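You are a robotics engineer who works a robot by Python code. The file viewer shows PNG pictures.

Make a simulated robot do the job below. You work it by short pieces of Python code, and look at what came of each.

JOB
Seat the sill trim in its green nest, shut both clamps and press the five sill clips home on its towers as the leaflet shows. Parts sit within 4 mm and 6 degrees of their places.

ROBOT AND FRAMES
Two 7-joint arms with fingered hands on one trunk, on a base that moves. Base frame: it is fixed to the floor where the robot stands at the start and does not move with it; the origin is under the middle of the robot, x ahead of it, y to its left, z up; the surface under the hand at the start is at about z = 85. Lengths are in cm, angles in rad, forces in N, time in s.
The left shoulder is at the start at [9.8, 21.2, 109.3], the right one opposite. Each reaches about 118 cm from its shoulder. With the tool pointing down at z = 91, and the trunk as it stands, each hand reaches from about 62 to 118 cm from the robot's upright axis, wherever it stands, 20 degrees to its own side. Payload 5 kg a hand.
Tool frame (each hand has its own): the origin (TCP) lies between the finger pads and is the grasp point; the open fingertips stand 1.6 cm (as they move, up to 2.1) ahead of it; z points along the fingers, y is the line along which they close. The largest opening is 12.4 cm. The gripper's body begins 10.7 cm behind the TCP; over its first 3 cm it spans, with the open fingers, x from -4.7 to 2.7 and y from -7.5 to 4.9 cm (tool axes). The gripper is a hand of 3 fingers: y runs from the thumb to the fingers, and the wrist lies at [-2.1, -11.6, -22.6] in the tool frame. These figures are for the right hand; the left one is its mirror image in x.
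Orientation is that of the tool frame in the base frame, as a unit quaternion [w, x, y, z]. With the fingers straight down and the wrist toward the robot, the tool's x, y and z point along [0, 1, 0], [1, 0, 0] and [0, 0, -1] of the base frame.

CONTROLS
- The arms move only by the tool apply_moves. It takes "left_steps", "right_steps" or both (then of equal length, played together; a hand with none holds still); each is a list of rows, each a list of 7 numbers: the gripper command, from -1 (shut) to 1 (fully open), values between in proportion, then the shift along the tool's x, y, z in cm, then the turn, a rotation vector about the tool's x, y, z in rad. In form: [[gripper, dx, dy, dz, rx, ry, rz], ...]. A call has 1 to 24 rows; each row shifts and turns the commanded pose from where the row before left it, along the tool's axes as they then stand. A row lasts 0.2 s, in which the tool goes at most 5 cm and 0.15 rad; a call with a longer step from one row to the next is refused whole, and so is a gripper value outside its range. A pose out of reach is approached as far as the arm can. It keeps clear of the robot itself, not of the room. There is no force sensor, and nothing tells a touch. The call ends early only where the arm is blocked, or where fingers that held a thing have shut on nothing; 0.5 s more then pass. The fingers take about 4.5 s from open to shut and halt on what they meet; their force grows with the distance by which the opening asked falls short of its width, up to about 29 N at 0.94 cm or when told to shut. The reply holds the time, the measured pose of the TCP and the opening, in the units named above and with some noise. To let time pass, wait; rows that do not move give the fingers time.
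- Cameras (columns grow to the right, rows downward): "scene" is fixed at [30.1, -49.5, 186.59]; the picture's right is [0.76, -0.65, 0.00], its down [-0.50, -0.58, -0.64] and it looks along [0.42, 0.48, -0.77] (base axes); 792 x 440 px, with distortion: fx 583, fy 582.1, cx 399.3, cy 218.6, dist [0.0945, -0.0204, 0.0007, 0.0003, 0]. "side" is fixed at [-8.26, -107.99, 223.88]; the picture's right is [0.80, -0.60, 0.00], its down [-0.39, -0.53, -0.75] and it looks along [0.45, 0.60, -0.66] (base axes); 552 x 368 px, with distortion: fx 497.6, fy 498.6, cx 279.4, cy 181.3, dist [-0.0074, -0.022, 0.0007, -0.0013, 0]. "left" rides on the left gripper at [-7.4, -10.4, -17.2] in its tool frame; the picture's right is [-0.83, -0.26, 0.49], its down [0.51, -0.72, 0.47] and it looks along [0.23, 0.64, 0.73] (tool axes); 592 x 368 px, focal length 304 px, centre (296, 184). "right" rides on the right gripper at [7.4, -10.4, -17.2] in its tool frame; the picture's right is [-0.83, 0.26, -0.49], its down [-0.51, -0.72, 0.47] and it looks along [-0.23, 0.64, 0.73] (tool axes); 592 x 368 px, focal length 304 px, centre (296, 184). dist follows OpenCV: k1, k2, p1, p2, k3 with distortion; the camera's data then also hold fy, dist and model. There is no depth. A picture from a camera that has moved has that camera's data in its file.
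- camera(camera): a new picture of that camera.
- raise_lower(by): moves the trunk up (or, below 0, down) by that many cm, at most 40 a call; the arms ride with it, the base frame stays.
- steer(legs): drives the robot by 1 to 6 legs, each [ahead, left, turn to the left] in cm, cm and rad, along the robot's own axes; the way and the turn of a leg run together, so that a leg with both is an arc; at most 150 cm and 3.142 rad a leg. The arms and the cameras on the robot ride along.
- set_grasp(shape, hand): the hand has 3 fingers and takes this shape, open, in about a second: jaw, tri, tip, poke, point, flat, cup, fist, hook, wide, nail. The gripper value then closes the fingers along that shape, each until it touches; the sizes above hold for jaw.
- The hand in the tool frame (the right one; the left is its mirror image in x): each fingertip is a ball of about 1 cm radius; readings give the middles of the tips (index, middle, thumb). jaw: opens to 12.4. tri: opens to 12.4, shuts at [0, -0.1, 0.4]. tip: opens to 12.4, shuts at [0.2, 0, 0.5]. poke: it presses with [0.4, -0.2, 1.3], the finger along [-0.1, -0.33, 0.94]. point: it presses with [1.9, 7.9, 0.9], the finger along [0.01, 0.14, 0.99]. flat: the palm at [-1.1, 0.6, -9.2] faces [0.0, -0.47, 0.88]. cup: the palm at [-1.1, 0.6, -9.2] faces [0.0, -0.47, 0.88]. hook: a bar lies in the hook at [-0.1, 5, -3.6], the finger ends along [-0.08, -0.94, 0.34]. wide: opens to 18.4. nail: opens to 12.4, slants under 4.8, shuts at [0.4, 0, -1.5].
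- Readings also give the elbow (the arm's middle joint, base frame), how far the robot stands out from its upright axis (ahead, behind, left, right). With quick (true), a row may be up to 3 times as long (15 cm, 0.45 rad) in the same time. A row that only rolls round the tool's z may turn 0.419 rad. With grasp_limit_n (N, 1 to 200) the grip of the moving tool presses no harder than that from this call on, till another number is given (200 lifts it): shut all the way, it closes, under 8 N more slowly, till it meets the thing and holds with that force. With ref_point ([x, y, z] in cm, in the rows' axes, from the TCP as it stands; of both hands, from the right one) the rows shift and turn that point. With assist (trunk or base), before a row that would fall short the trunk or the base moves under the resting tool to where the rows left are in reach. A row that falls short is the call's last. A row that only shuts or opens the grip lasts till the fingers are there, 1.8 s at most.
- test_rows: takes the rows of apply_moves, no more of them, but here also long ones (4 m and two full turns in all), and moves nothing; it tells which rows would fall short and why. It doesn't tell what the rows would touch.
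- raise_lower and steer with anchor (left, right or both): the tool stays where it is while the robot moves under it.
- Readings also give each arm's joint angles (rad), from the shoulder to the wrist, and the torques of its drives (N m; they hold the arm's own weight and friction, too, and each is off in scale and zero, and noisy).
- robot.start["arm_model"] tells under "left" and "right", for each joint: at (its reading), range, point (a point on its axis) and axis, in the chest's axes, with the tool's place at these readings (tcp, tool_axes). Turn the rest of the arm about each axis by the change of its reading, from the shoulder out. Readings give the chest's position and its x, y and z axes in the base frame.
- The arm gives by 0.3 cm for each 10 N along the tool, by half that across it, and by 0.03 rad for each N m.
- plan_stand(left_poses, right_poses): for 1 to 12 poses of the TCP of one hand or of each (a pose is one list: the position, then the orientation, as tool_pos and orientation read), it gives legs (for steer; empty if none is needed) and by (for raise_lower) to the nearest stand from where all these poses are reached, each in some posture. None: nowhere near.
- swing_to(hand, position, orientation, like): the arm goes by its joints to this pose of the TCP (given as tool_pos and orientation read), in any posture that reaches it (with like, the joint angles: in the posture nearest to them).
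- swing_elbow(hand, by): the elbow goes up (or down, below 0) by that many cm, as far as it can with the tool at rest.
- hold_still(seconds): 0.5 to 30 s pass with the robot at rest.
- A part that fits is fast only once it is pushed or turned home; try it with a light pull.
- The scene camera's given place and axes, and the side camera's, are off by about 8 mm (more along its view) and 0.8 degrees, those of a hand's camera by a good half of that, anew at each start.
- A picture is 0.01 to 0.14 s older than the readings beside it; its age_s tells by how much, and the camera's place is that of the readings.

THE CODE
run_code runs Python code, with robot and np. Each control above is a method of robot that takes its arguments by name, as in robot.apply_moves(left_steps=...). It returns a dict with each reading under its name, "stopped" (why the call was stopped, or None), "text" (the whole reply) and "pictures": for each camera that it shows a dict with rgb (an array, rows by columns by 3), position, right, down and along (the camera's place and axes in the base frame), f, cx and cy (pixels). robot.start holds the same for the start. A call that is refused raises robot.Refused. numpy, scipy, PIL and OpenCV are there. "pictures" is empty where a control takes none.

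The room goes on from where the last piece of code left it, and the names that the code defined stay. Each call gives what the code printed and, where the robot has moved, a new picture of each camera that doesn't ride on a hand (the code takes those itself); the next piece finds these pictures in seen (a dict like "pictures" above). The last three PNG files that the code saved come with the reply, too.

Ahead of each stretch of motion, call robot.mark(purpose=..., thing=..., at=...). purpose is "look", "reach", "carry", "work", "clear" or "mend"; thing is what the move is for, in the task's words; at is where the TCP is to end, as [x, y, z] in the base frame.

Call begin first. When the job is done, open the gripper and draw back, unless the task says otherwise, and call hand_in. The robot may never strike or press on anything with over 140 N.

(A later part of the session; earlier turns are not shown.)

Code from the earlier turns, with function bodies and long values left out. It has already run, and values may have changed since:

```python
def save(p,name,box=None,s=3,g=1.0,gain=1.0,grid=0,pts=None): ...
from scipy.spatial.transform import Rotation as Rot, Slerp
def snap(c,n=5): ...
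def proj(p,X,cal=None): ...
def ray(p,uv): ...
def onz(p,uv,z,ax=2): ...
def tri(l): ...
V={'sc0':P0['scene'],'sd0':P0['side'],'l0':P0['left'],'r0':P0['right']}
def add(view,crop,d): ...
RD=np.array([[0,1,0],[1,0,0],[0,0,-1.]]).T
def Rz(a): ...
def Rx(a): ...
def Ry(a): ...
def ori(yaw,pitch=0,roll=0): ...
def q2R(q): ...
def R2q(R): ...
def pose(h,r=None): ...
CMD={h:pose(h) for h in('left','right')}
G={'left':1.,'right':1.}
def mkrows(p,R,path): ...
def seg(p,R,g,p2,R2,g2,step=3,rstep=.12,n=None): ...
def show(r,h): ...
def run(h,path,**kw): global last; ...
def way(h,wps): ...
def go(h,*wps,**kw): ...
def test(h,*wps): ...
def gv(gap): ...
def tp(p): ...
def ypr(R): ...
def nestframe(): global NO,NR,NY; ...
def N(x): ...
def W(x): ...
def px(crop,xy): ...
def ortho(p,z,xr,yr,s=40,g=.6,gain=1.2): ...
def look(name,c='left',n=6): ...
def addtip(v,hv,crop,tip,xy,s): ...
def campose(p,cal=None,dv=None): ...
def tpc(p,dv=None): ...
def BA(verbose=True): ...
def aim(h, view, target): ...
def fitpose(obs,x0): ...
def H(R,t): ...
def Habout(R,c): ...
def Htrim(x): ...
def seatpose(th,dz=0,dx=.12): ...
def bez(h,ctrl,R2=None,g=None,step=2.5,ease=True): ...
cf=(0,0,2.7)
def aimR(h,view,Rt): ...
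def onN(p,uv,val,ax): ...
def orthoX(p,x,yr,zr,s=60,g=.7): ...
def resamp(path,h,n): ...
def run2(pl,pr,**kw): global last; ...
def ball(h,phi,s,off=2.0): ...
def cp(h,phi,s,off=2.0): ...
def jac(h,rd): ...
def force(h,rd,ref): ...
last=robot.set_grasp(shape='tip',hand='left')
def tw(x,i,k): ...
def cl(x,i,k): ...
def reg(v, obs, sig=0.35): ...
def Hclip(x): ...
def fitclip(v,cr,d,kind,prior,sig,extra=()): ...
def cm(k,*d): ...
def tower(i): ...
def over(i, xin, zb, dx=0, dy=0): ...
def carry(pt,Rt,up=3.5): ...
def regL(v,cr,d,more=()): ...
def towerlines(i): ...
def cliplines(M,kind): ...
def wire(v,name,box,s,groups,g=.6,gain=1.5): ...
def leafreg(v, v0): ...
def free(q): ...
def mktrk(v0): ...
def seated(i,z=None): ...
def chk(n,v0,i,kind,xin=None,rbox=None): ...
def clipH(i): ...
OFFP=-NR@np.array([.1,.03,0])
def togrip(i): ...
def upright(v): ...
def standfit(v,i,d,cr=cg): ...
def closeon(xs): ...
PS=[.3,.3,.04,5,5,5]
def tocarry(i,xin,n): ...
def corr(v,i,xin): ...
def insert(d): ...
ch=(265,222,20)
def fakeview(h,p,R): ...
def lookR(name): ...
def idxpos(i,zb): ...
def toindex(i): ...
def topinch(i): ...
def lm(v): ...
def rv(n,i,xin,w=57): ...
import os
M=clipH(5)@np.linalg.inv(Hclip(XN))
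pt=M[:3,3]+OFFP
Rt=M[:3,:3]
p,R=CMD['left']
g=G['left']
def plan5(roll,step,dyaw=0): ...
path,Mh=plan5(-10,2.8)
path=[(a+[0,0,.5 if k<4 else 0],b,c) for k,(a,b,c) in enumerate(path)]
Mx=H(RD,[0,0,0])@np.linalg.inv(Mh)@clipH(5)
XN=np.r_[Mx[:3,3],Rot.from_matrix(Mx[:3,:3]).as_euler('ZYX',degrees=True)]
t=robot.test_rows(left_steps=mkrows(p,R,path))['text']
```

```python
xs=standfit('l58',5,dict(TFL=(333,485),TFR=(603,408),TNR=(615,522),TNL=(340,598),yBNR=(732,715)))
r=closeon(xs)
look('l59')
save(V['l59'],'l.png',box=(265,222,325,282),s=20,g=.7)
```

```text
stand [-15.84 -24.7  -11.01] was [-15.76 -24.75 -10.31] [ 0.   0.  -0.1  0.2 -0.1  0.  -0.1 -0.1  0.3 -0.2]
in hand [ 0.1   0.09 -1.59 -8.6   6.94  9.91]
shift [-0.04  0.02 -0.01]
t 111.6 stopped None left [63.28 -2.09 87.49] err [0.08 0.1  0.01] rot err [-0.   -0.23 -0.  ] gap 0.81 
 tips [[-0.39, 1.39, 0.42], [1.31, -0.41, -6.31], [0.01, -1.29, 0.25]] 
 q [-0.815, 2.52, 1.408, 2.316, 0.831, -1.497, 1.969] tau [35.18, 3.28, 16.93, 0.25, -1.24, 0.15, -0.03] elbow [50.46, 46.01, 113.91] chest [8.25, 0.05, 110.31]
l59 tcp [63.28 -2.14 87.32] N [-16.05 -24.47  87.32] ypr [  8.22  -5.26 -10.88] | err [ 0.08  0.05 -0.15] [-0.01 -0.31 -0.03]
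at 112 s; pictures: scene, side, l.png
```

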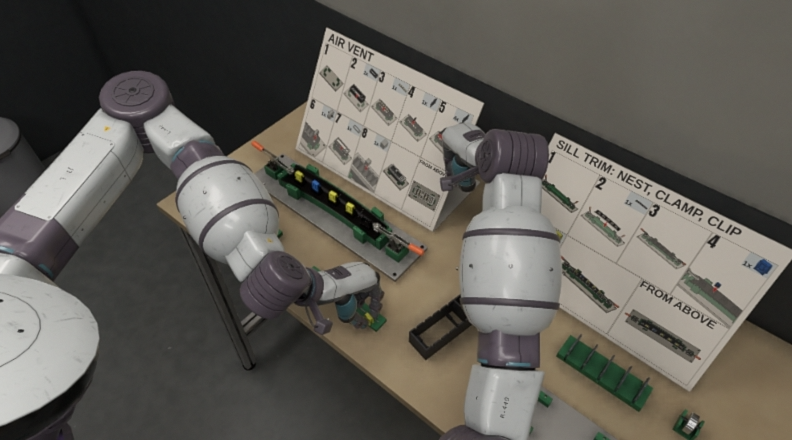

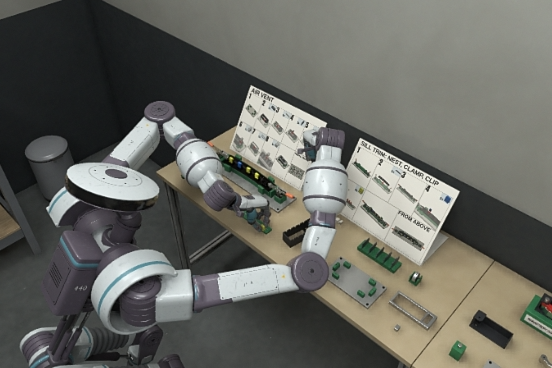

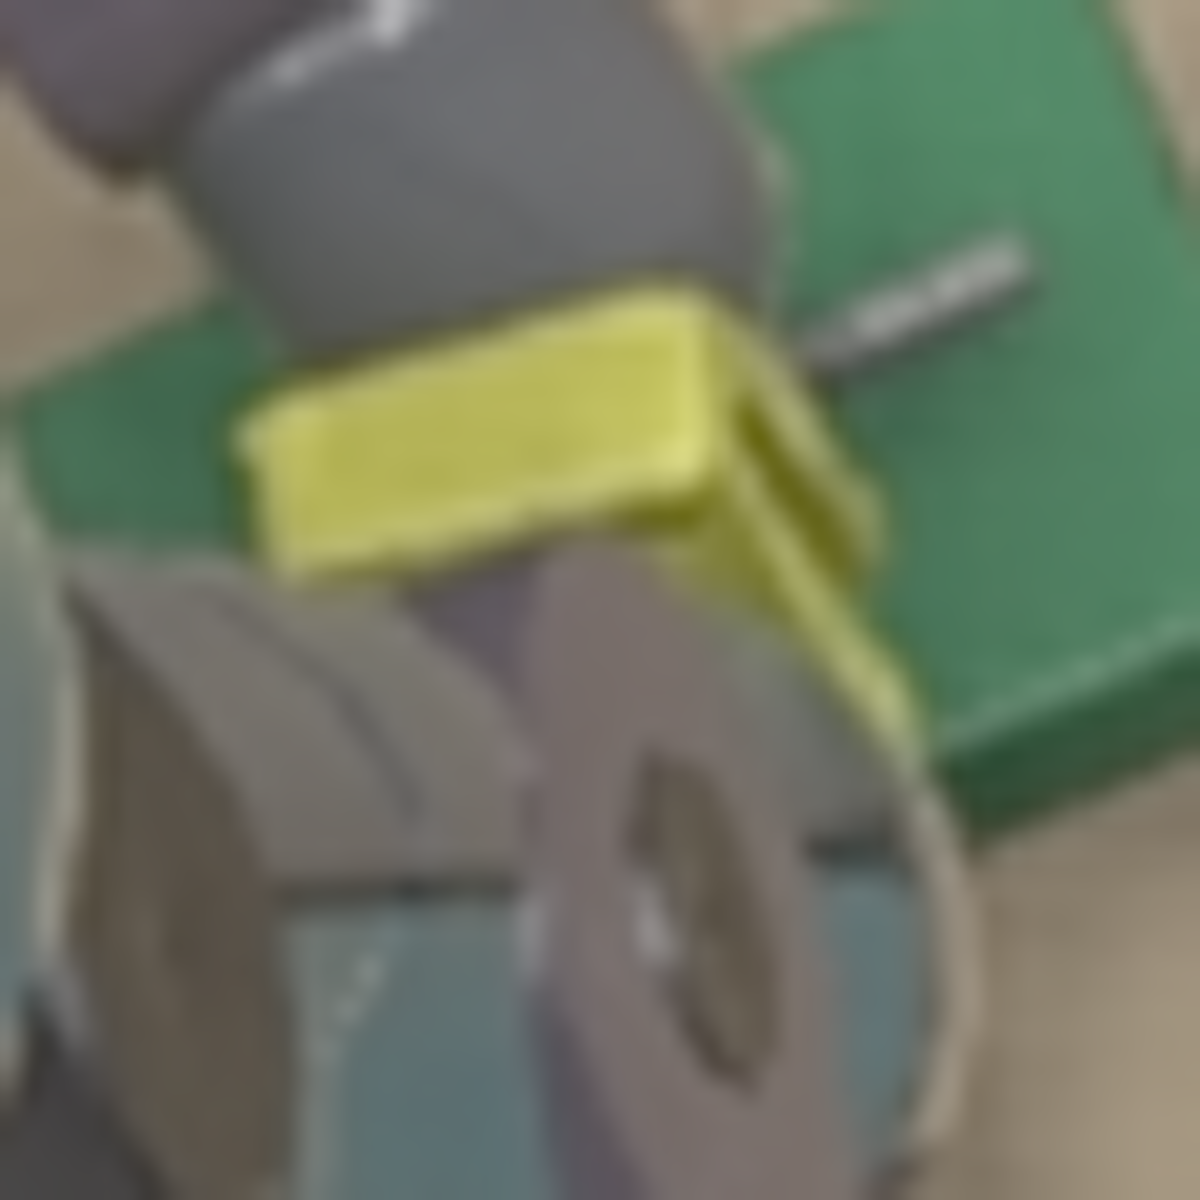

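```python
d59=dict(TFL=(245,405),TFR=(705,280),TNR=(718,470),TNL=(270,592),yBNR=(935,765),yBFR=(885,490),yST=(742,398))
xs[2]=-1.56
x59=fitclip('l59',ch,d59,'y',xs,np.array(PS))
po,Ro=over(5,x59,91.6);po=po+OFFP*.5
p,R=CMD['left'];g=G['left'];path=[(p+[0,0,.7],R,g),(p+[0,0,2],R,g)]
sv=CMD['left'];CMD['left']=(p+[0,0,2],R)
path+=bez('left',[[p[0]+.5,p[1]+1.5,95.5],[po[0],po[1],96.7],po],Ro,step=2.8);CMD['left']=sv
print(np.array([N(a[0]) for a in path]).T,ypr(Ro))
t=robot.test_rows(left_steps=mkrows(p,R,path))['text'];print(t[:200])
if 'every row' in t:
    robot.mark(purpose='carry',thing='yellow sill clip',at=over(5,x59,89.5)[0].tolist())
    r=run('left',path)
    look('l60');lookR('r60');save(V['l60'],'l.png',s=2.7,g=0.65,grid=20);lm('l60')
    cr=rv(60,5,x59,85);print(cr);os.remove('r.png')
    save(V['l60'],'l3.png',box=(265,222,340,282),s=20,g=.6)
```

```text
l59 clip in hand [  0.14   0.08  -1.56 -10.09   1.09   9.77] sd [0.03 0.03 0.04 0.92 0.71 0.71] res [ 0.2 -0.2 -0.3  0.   0.4  0.4 -0.3  0.3 -0.6 -1.3  0.5  1.3  0.1 -0.6] 
  in N: bottom [-15.77 -24.69  85.8 ] ypr [-11.45  -6.    -0.01]
[[-16.14 -16.14 -15.62 -14.29 -12.32  -9.95  -7.4   -4.92  -2.71  -0.96  -0.15]
 [-24.51 -24.51 -23.88 -22.54 -20.69 -18.52 -16.24 -14.04 -12.09 -10.56  -9.85]
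 [ 88.18  89.48  90.96  92.43  93.62  94.46  94.97  95.14  94.95  94.36  93.15]] [19.63  0.65 -9.81]
every row is in reach
left fingertips at the last pose, as now bent (base frame): [[78.0, 15.0, 92.7], [75.4, 17.0, 99.2], [75.4, 14.5, 92.9]]
t 114.4 stopped None left [76.74 15.04 93.22] err [0.19 0.13 0.07] rot err [-0.08 -0.26  0.27] gap 0.8 
 tips [[-0.39, 1.39, 0.42], [1.27, -0.41, -7.1], [0.01, -1.29, 0.25]] 
 q [-0.747, 2.267, 1.461, 2.03, 1.066, -1.372, 1.621] tau [37.36, 5.19, 19.87, -1.41, -1.11, 0.52, -0.01] elbow [42.38, 55.62, 115.76] chest [8.18, 0.01, 110.57]
l60 tcp [76.67 14.93 93.3 ] N [-0.03 -9.84 93.3 ] ypr [19.7   0.33 -9.95] | err [0.12 0.03 0.15] [ 0.07 -0.32 -0.14]
right shift [-0.81 -0.53]
{'C': (1333, 835), 'D': (1189, 537), 'hR': (1232, 473), 'pC': (1393, 869), 'pD': (1211, 512), 'padL': (1, 857), 'lfL': (200, 725), 'lfR': (1103, 437), 'bLn': (186, 964), 'bRn': (1232, 740), 'g1b': (365, 960), 'g2b': (927, 844), 'e1': (149, 924), 'e2': (180, 836), 'g1a': (230, 959), 'g1c': (274, 944), 'B': (152, 814), 'g2a': (815, 816), 'g2c': (875, 807), 'g3a': (786, 600), 'g3c': (839, 589), 'g4a': (264, 740), 'g4c': (303, 727), 'e3': (1014, 715), 'e4': (993, 635), 'g2d': (832, 857), 'bRl': (1102, 766), 'nRN': (999, 762), 'g1d': (296, 984), 'nLF': (221, 789), 'nLN': (200, 954), 'lf1': (275, 593), 'lf2': (282, 675), 'lf3': (224, 621), 'hRs': (1423, 535), 'T1NL': (236, 889), 'T1NR': (295, 876), 'T1rL': (210, 868), 'T1rR': (264, 854), 'T2NL': (358, 851), 'T2NR': (421, 835), 'T2rL': (333, 827), 'T2rR': (391, 813), 'T4NL': (641, 782), 'T4NR': (717, 764), 'T4rL': (625, 755), 'T4rR': (692, 738), 'T5NL': (796, 755), 'T5NR': (879, 736), 'T5rL': (784, 725), 'T5rR': (859, 707), 'T3NL': (494, 814), 'T3NR': (562, 797), 'T3rL': (472, 788), 'T3rR': (534, 773)}
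(np.int64(55), np.int64(139), 12)
at 114 s; pictures: scene, side, l.png, r0.png, l3.png
```

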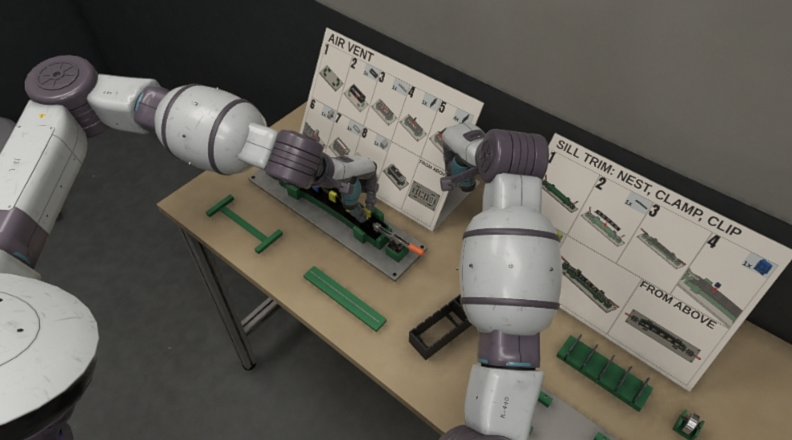

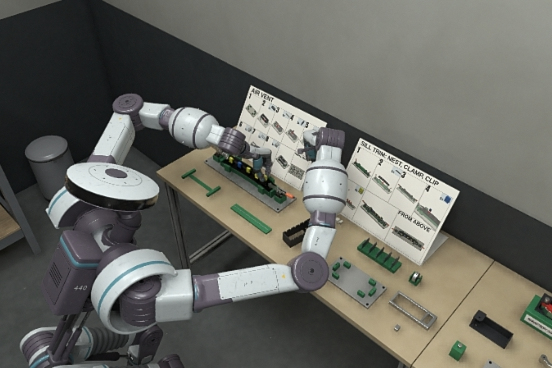

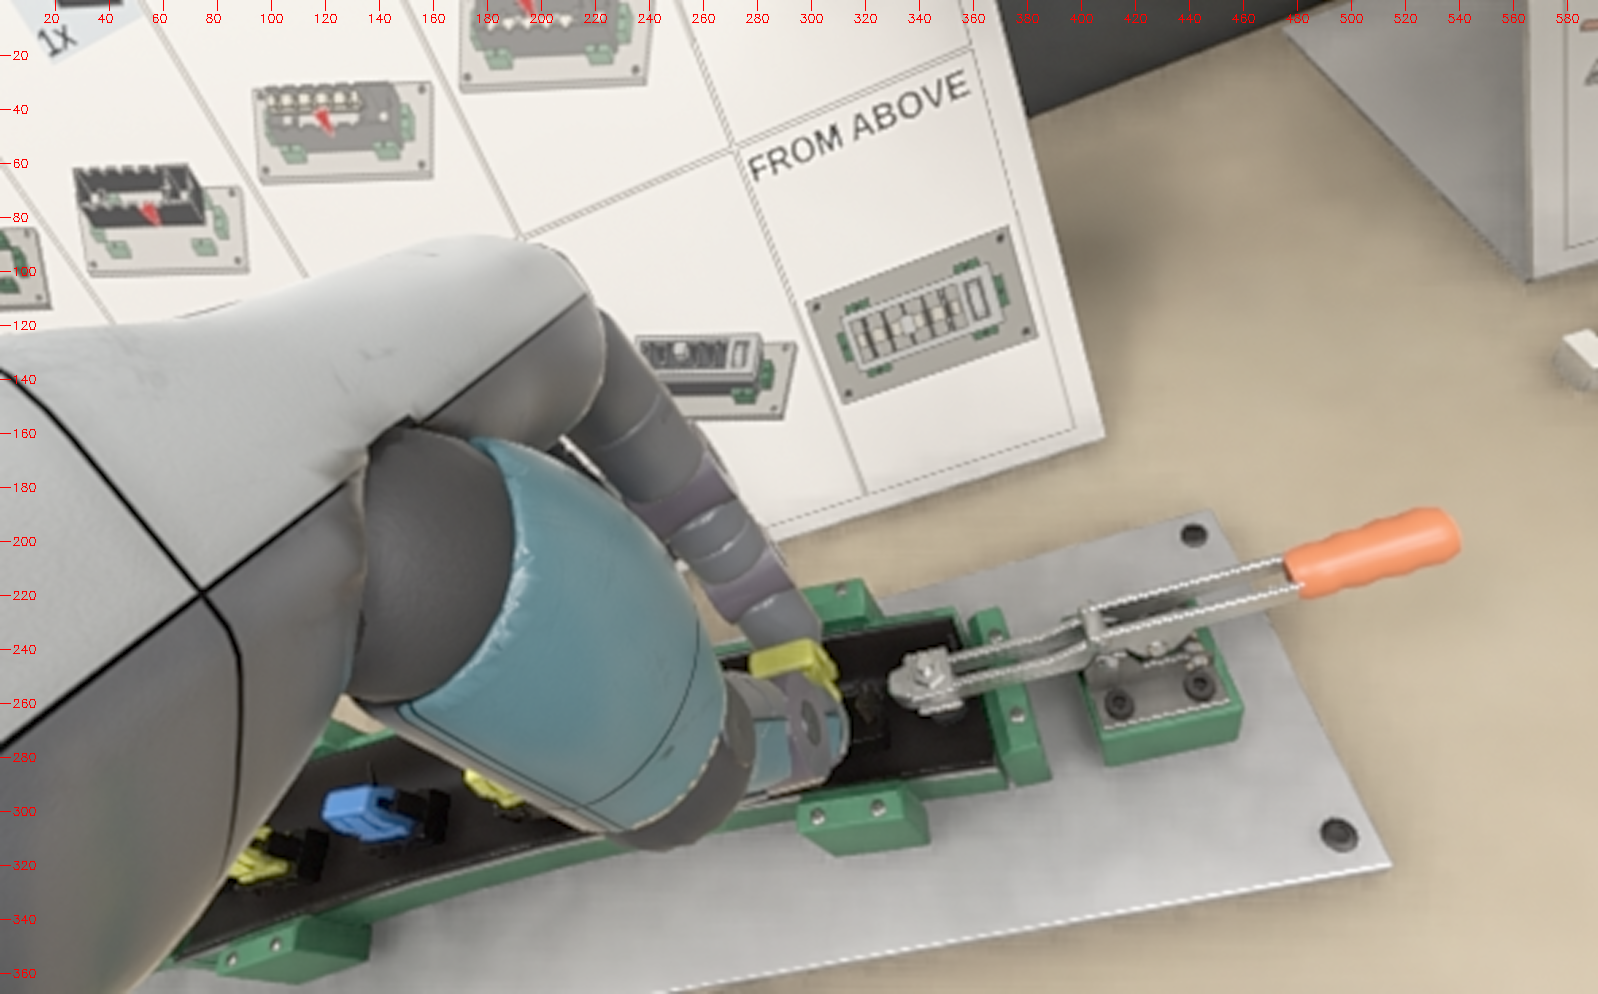

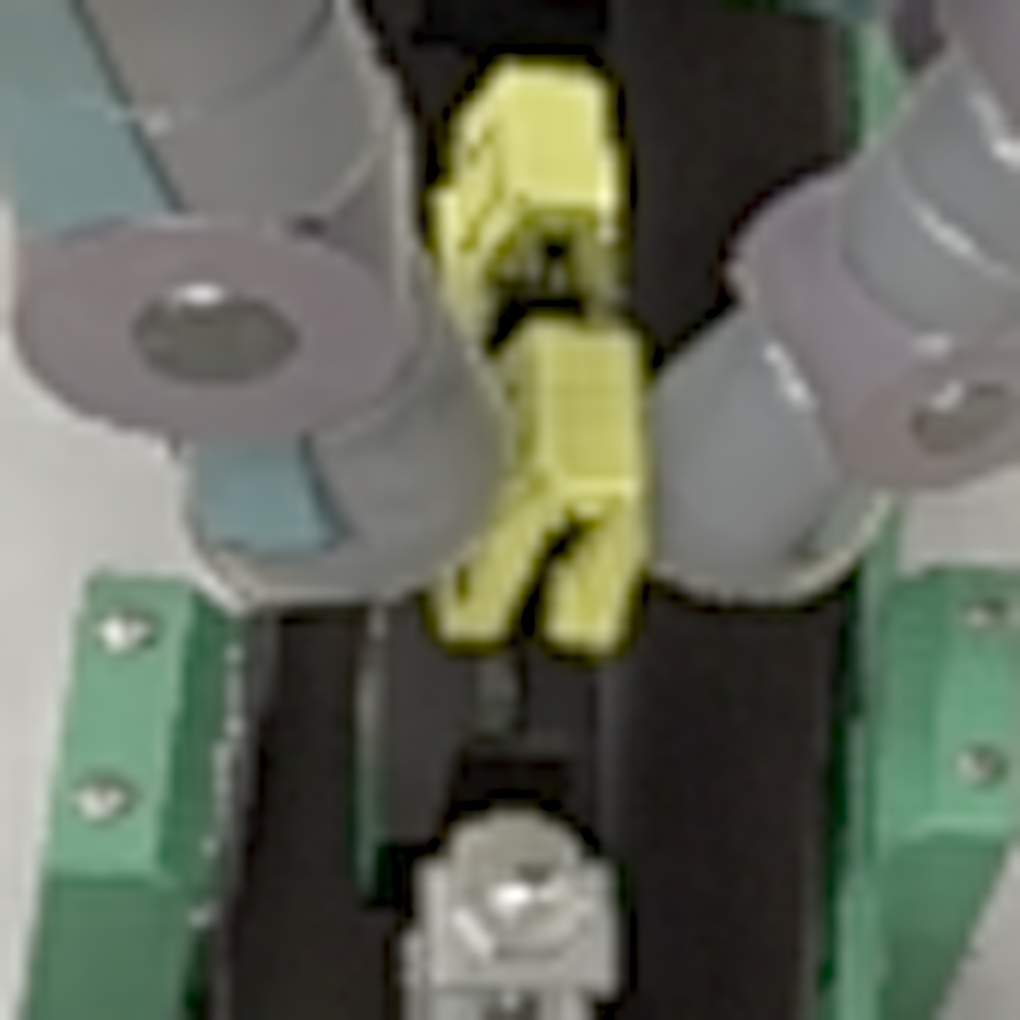

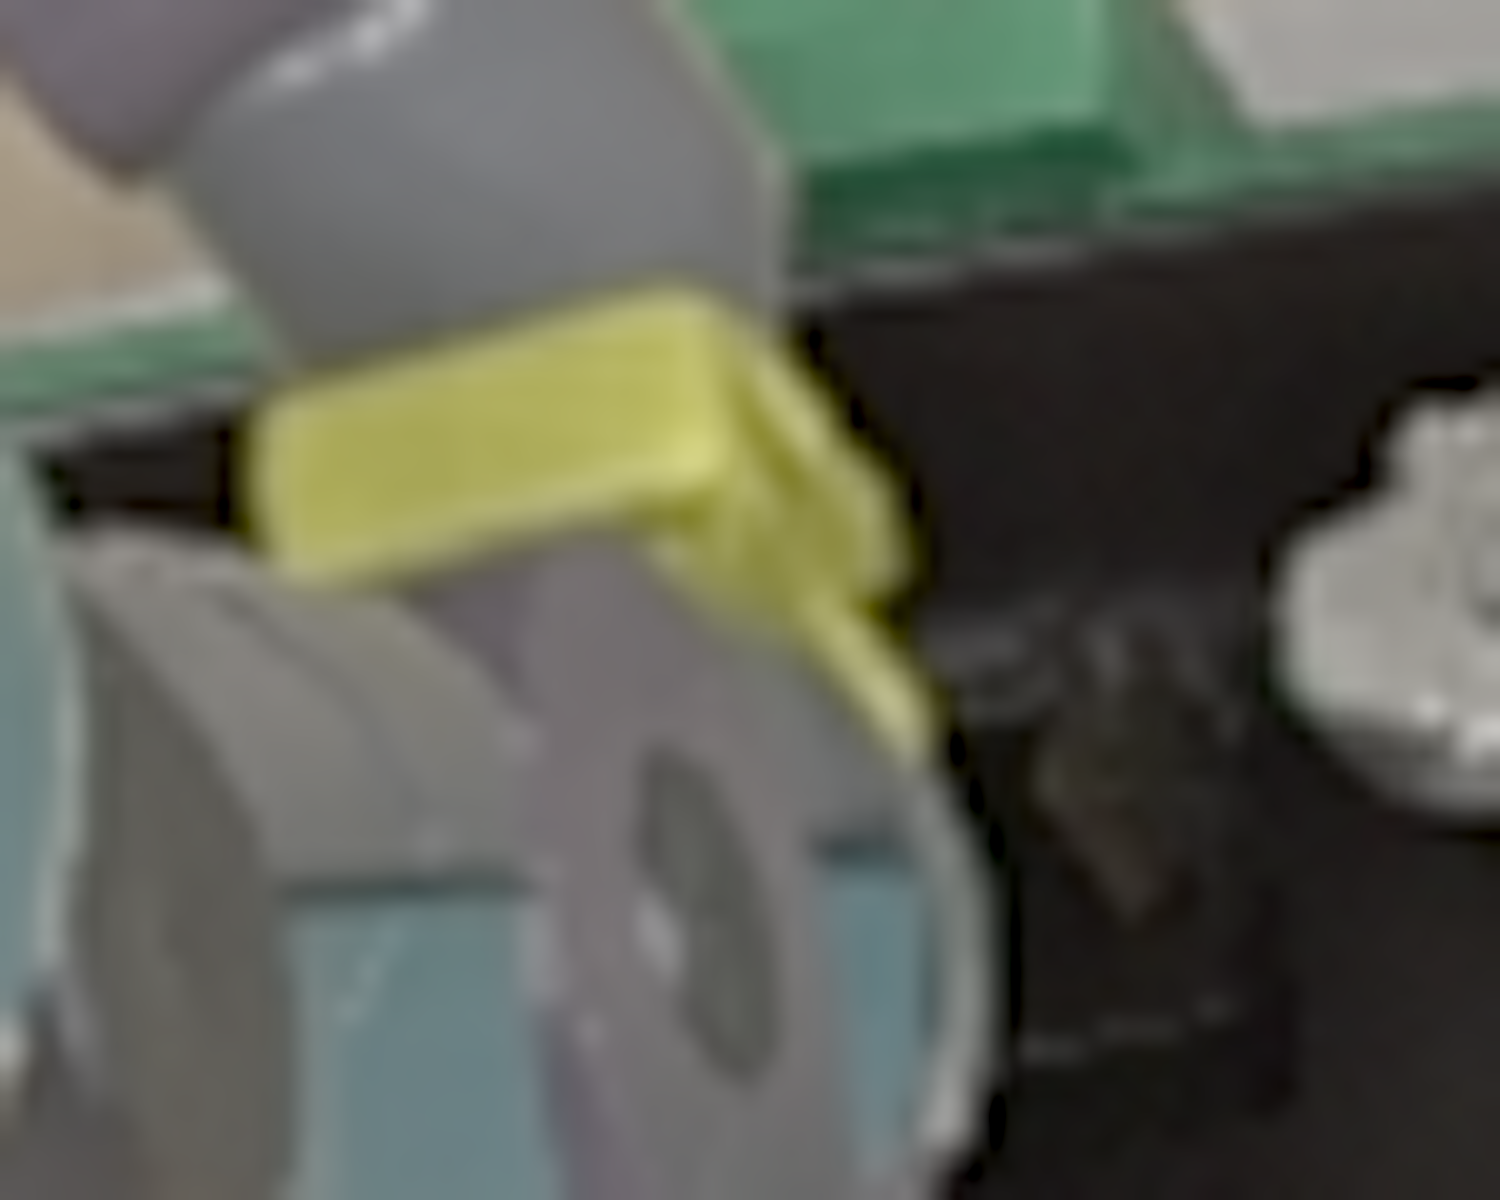

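```python
regL('l60',cf,dict(C=(1338,834),D=(1193,535),lfR=(1106,436),bRn=(1238,739),g1b=(369,960),g2b=(930,843),g1a=(232,960),g1c=(276,944),g2a=(817,816),g2c=(878,807),g3c=(841,588),e3=(1018,714),e4=(996,635),g2d=(836,856),bRl=(1107,766),g1d=(298,984)),[(ch,dict(T5NR=(1240,1008)))])
mktrk('l60')
d60=dict(TFL=(248,408),TFR=(708,282),TNR=(725,472),TNL=(270,595),yBNR=(945,765),yBFR=(900,490),yST=(748,400))
x60=fitclip('l60',ch,d60,'y',x59,np.array([.3,.3,.3,5,5,5]),extra=[('r60',cr,dict(MR=(525,648),SR=(582,520),TFR=(640,490),TNR=(540,488),TNL=(528,322),TFL=(640,328)))])
d=corr('l60',5,x60)
cr=rv(60,5,x60,85);os.remove('r0.png')
a,R=tpc(V['l60']);M=H(R,a)@Hclip(x60)
wire('l60','l.png',(270,220,345,285),16,[towerlines(5),cliplines(M,'y')],gain=1.3)
```

```text
reg l60 [ 0.    0.08 -0.06] [0.11 0.06 0.01] res px [ 0.2  0.2  0.   0.1 -0.1 -0.1 -0.4  0.  -0.5  0.   0.2  0.2  0.2 -0.2  0.   0.1  0.5 -0.2  0.2 -0.1  0.3  0.2 -0.  -0.  -0.  -0.2 -0.4  0.3 -0.4 -0.2  0.1
  0.1 -0.2 -0.2] 
  tcp N [-0.02 -9.76 93.24] ypr [10.2   0.35 -9.83]
l60 clip in hand [  0.09   0.03  -1.53 -10.15   1.97   8.91] sd [0.03 0.02 0.04 0.77 0.62 0.67] res [ 0.3 -0.3 -0.3 -0.2  0.1  0.2 -0.2  0.2 -0.5 -1.1  0.4  1.6 -0.  -0.7  1.  -0.1 -0.3 -0.   0.   0.1 -0.5 -0.3 -0.1  0.2 -0.5  0.5] 
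  in N: bottom [ 0.1  -9.97 91.73] ypr [-0.13  0.56 -0.83]
to blade top [-0.05 -0.03 -0.96] clip ypr [-0.13  0.56 -0.83]
at 114 s; pictures: r.png, l.png
```

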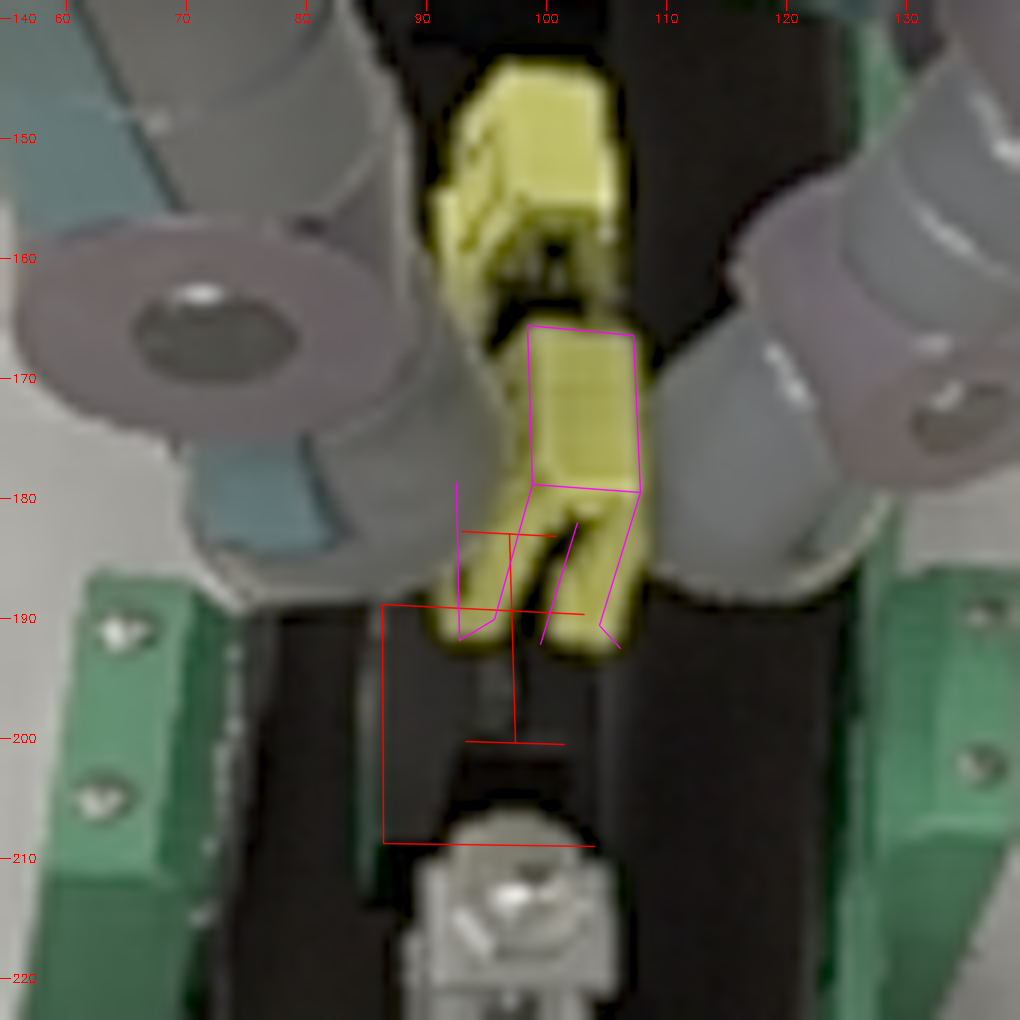

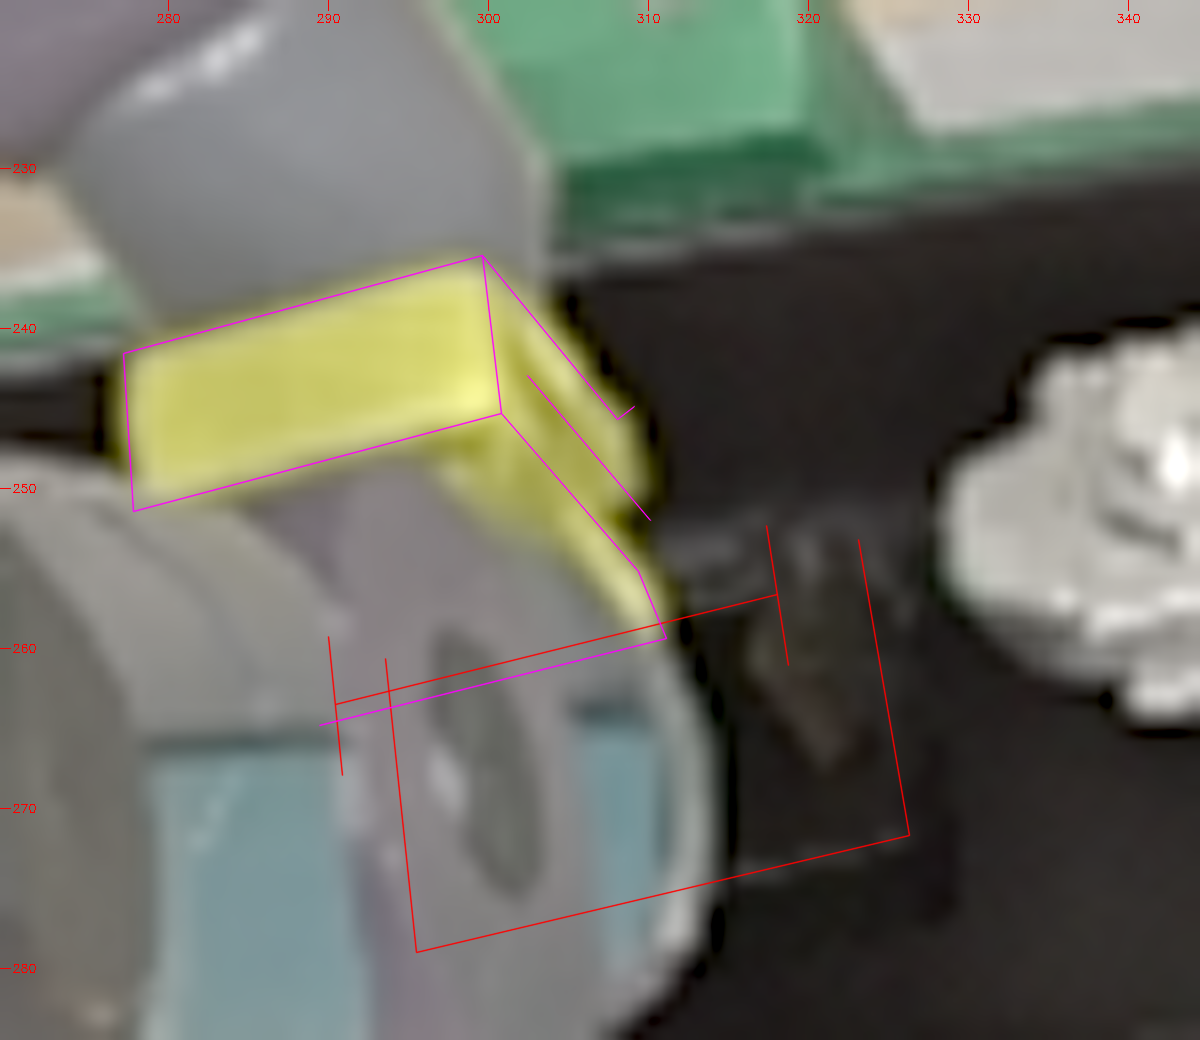

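```python
r=go('left',dict(p=CMD['left'][0]+NR@(d+[.07,.04,.17]),n=2))
ref=last
chk(61,'l60',5,'y',x60)
```

```text
t 115.0 stopped None left [76.72 14.91 92.43] err [ 0.15 -0.01  0.07] rot err [-0.08 -0.26  0.27] gap 0.8 
 tips [[-0.39, 1.39, 0.42], [1.27, -0.41, -7.1], [0.01, -1.29, 0.25]] 
 q [-0.756, 2.265, 1.452, 2.033, 1.052, -1.363, 1.632] tau [37.04, 6.29, 19.36, -1.08, -1.05, 0.65, 0.12] elbow [42.69, 55.5, 115.3] chest [8.19, 0.01, 110.57]
l61 tcp [76.7  15.13 92.4 ] N [ 0.04 -9.66 92.4 ] ypr [19.79  0.31 -9.85] | err [0.13 0.21 0.04] [ 0.16 -0.34 -0.04]
right shift [-0.64 -0.44]
trk l61 82 rms 0.07 tcp N [-0.03 -9.75 92.4 ] ypr [10.27  0.27 -9.81] true-cmd [0.1  0.09 0.04]
F [0. 0. 0.]
clip bottom if unslipped [ 0.09 -9.96 90.88] tower [  0.05 -10.    90.77]
at 115 s; pictures: scene, side, c61.png
```

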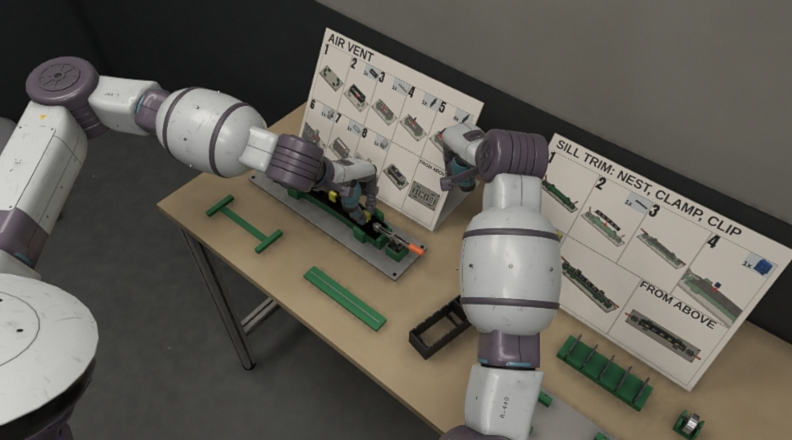

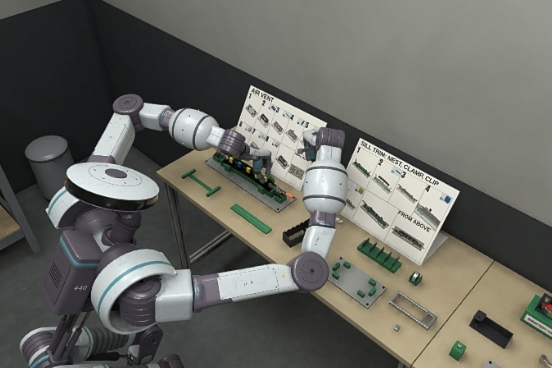

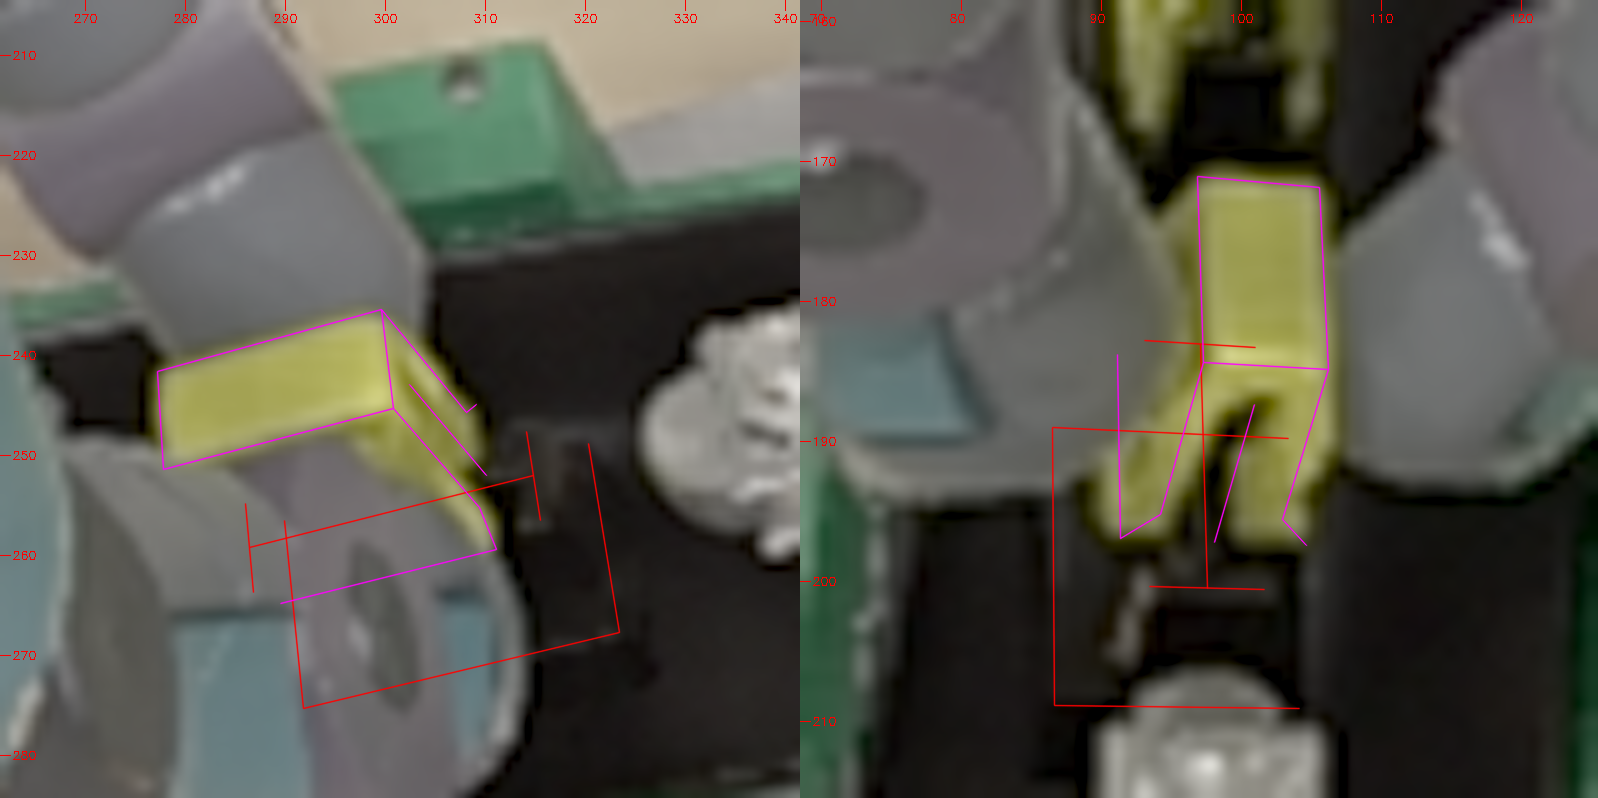

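```python
p=CMD['left'][0]
r=go('left',dict(p=p+NR@np.array([.02,-.03,-.55]),n=3))
chk(62,'l60',5,'y',x60)
```

```text
t 115.9 stopped None left [76.7  15.15 91.8 ] err [ 0.11  0.25 -0.01] rot err [-0.08 -0.26  0.27] gap 0.8 
 tips [[-0.39, 1.39, 0.42], [1.27, -0.41, -7.1], [0.01, -1.29, 0.25]] 
 q [-0.761, 2.265, 1.445, 2.035, 1.042, -1.358, 1.637] tau [36.66, 5.4, 19.37, -1.06, -1.09, 0.72, 0.15] elbow [42.43, 55.57, 114.92] chest [8.19, 0.01, 110.57]
l62 tcp [76.69 15.07 91.81] N [ 0.02 -9.71 91.81] ypr [19.76  0.35 -9.78] | err [0.1  0.17 0.  ] [ 0.13 -0.3   0.03]
right shift [-0.67 -0.41]
trk l62 76 rms 0.07 tcp N [-0.03 -9.76 91.81] ypr [10.3   0.26 -9.77] true-cmd [0.08 0.11 0.  ]
F [-0.35  0.27  0.21]
clip bottom if unslipped [ 0.09 -9.97 90.29] tower [  0.05 -10.    90.77]
at 116 s; pictures: scene, side, c62.png
```

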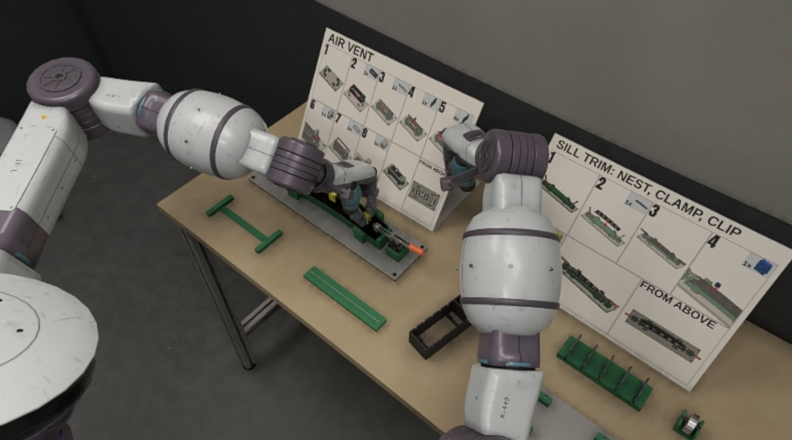

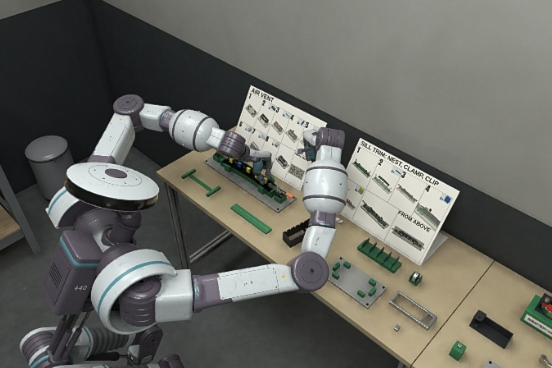

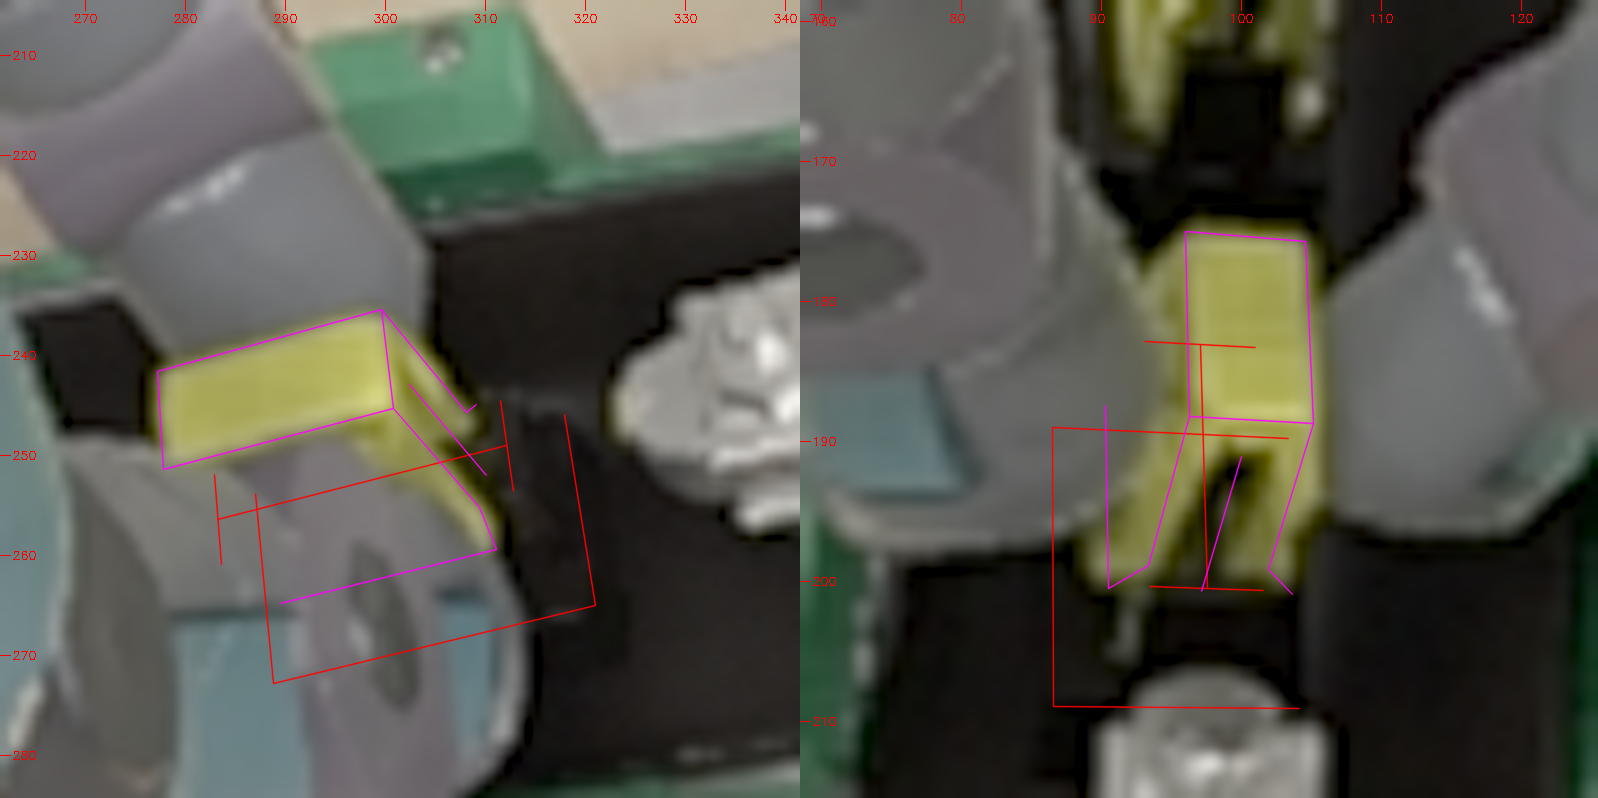

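```python
p=CMD['left'][0]
robot.mark(purpose='work',thing='yellow sill clip',at=(p+[0,0,-1]).tolist())
r=go('left',dict(p=p+NR@np.array([0,0,-.78]),n=2),dict(p=p+NR@np.array([0,0,-1.7]),n=4))
chk(63,'l60',5,'y')
```

```text
t 117.4 stopped None left [76.71 14.99 90.81] err [0.12 0.09 0.7 ] rot err [-0.09 -0.68  0.24] gap 0.81 
 tips [[-0.39, 1.39, 0.42], [1.27, -0.41, -7.1], [0.01, -1.29, 0.25]] 
 q [-0.77, 2.267, 1.429, 2.039, 1.019, -1.342, 1.653] tau [26.95, 5.76, 12.11, 0.11, 0.57, 0.06, -0.27] elbow [42.67, 55.78, 114.64] chest [8.13, -0.01, 110.49]
l63 tcp [76.68 14.94 90.73] N [-0.02 -9.84 90.73] ypr [ 19.77  -0.04 -10.12] | err [0.09 0.05 0.62] [ 0.14 -0.69 -0.31]
right shift [ 0.39 -0.25]
trk l63 69 rms 0.09 tcp N [-0.05 -9.85 90.84] ypr [ 10.23  -0.13 -10.01] true-cmd [0.06 0.02 0.73]
F [ 0.78  0.13 13.62]
index [  1.39 -10.06  90.5 ]
at 117 s; pictures: scene, side, c63.png
```

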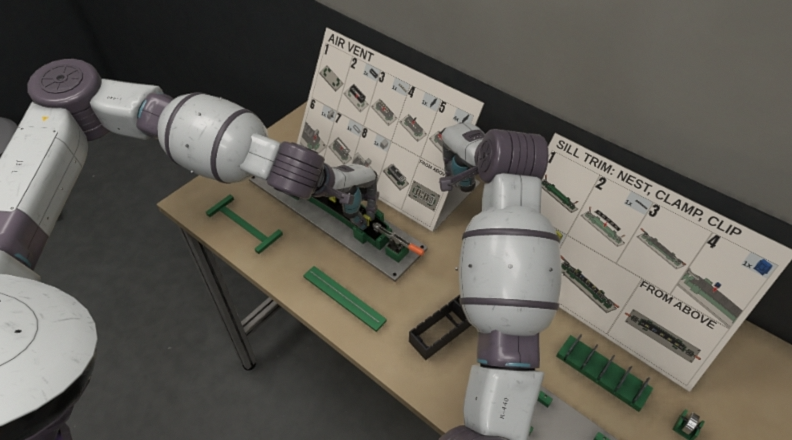

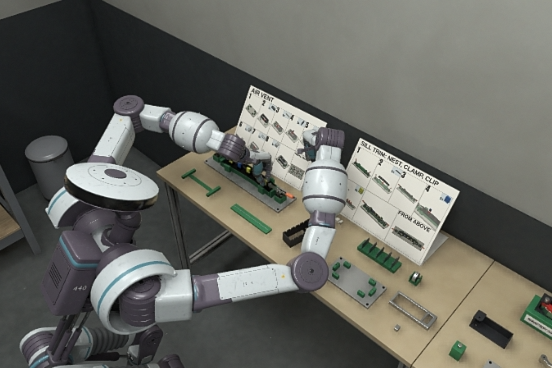

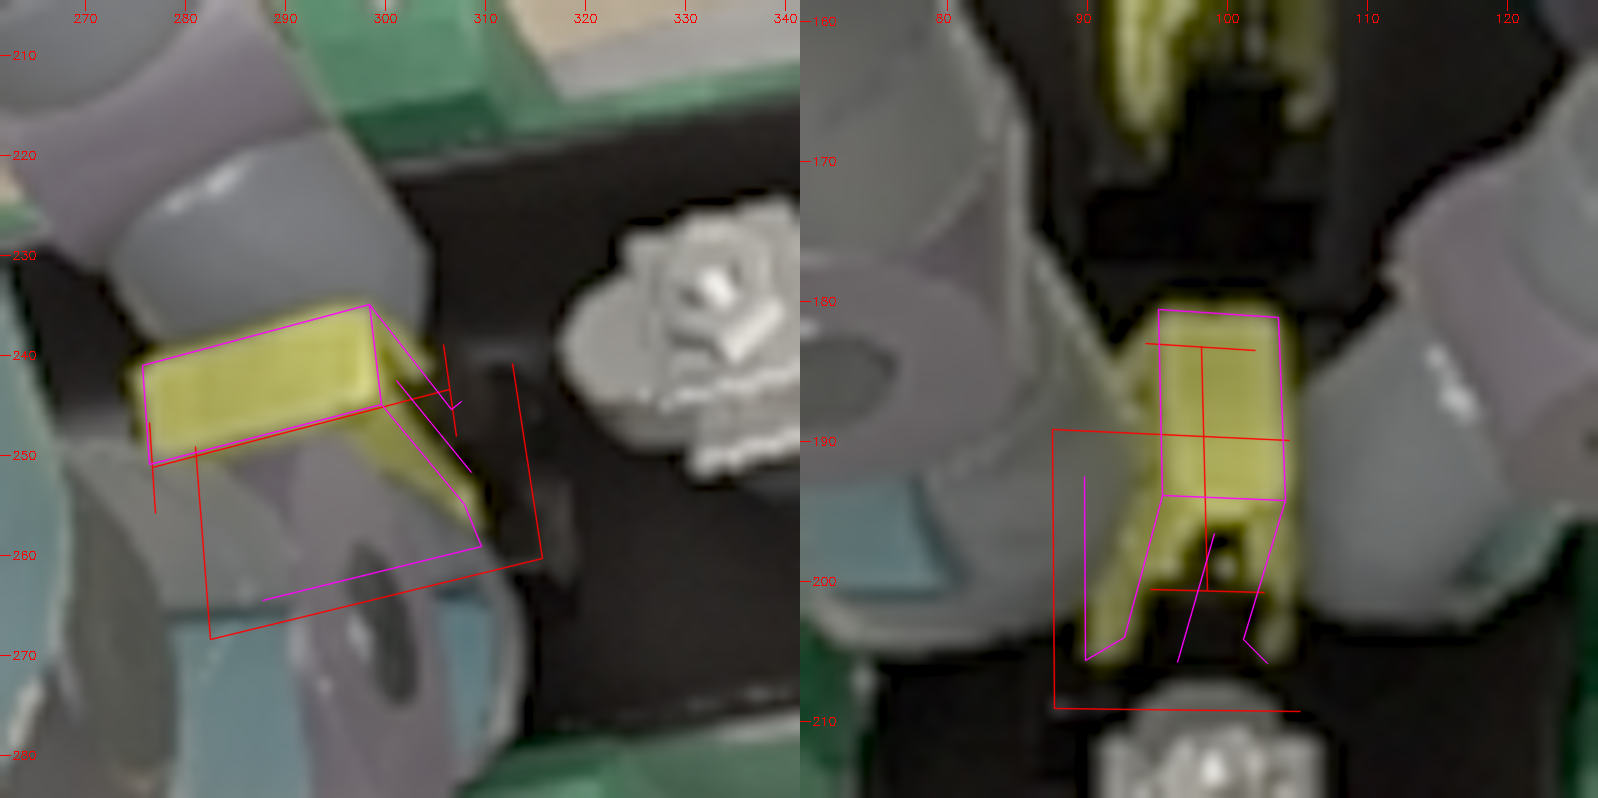

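```python
p=CMD['left'][0];zt=tpc(V['l63'])[0][2]
r=go('left',dict(p=np.r_[p[:2],zt+.42],n=3))
chk(64,'l60',5,'y')
```

```text
t 118.4 stopped None left [76.83 14.92 90.91] err [ 0.24  0.02 -0.35] rot err [ 0.07 -0.24  0.21] gap 0.75 
 tips [[-0.39, 1.39, 0.42], [1.27, -0.41, -7.1], [0.01, -1.29, 0.25]] 
 q [-0.777, 2.269, 1.447, 2.037, 1.028, -1.358, 1.644] tau [41.25, 6.64, 23.25, 0.65, -1.57, 1.15, 0.23] elbow [42.81, 55.52, 114.75] chest [8.24, 0.04, 110.4]
l64 tcp [76.54 14.99 90.96] N [-0.14 -9.77 90.96] ypr [19.91  0.41 -9.86] | err [-0.05  0.1  -0.3 ] [ 0.28 -0.24 -0.05]
right shift [-1.58 -0.29]
trk l64 70 rms 0.09 tcp N [-0.07 -9.86 91.  ] ypr [10.29  0.33 -9.73] true-cmd [ 0.04  0.   -0.26]
F [ 2.53  0.55 -7.99]
index [  1.38 -10.06  90.65]
at 118 s; pictures: scene, side, c64.png
```

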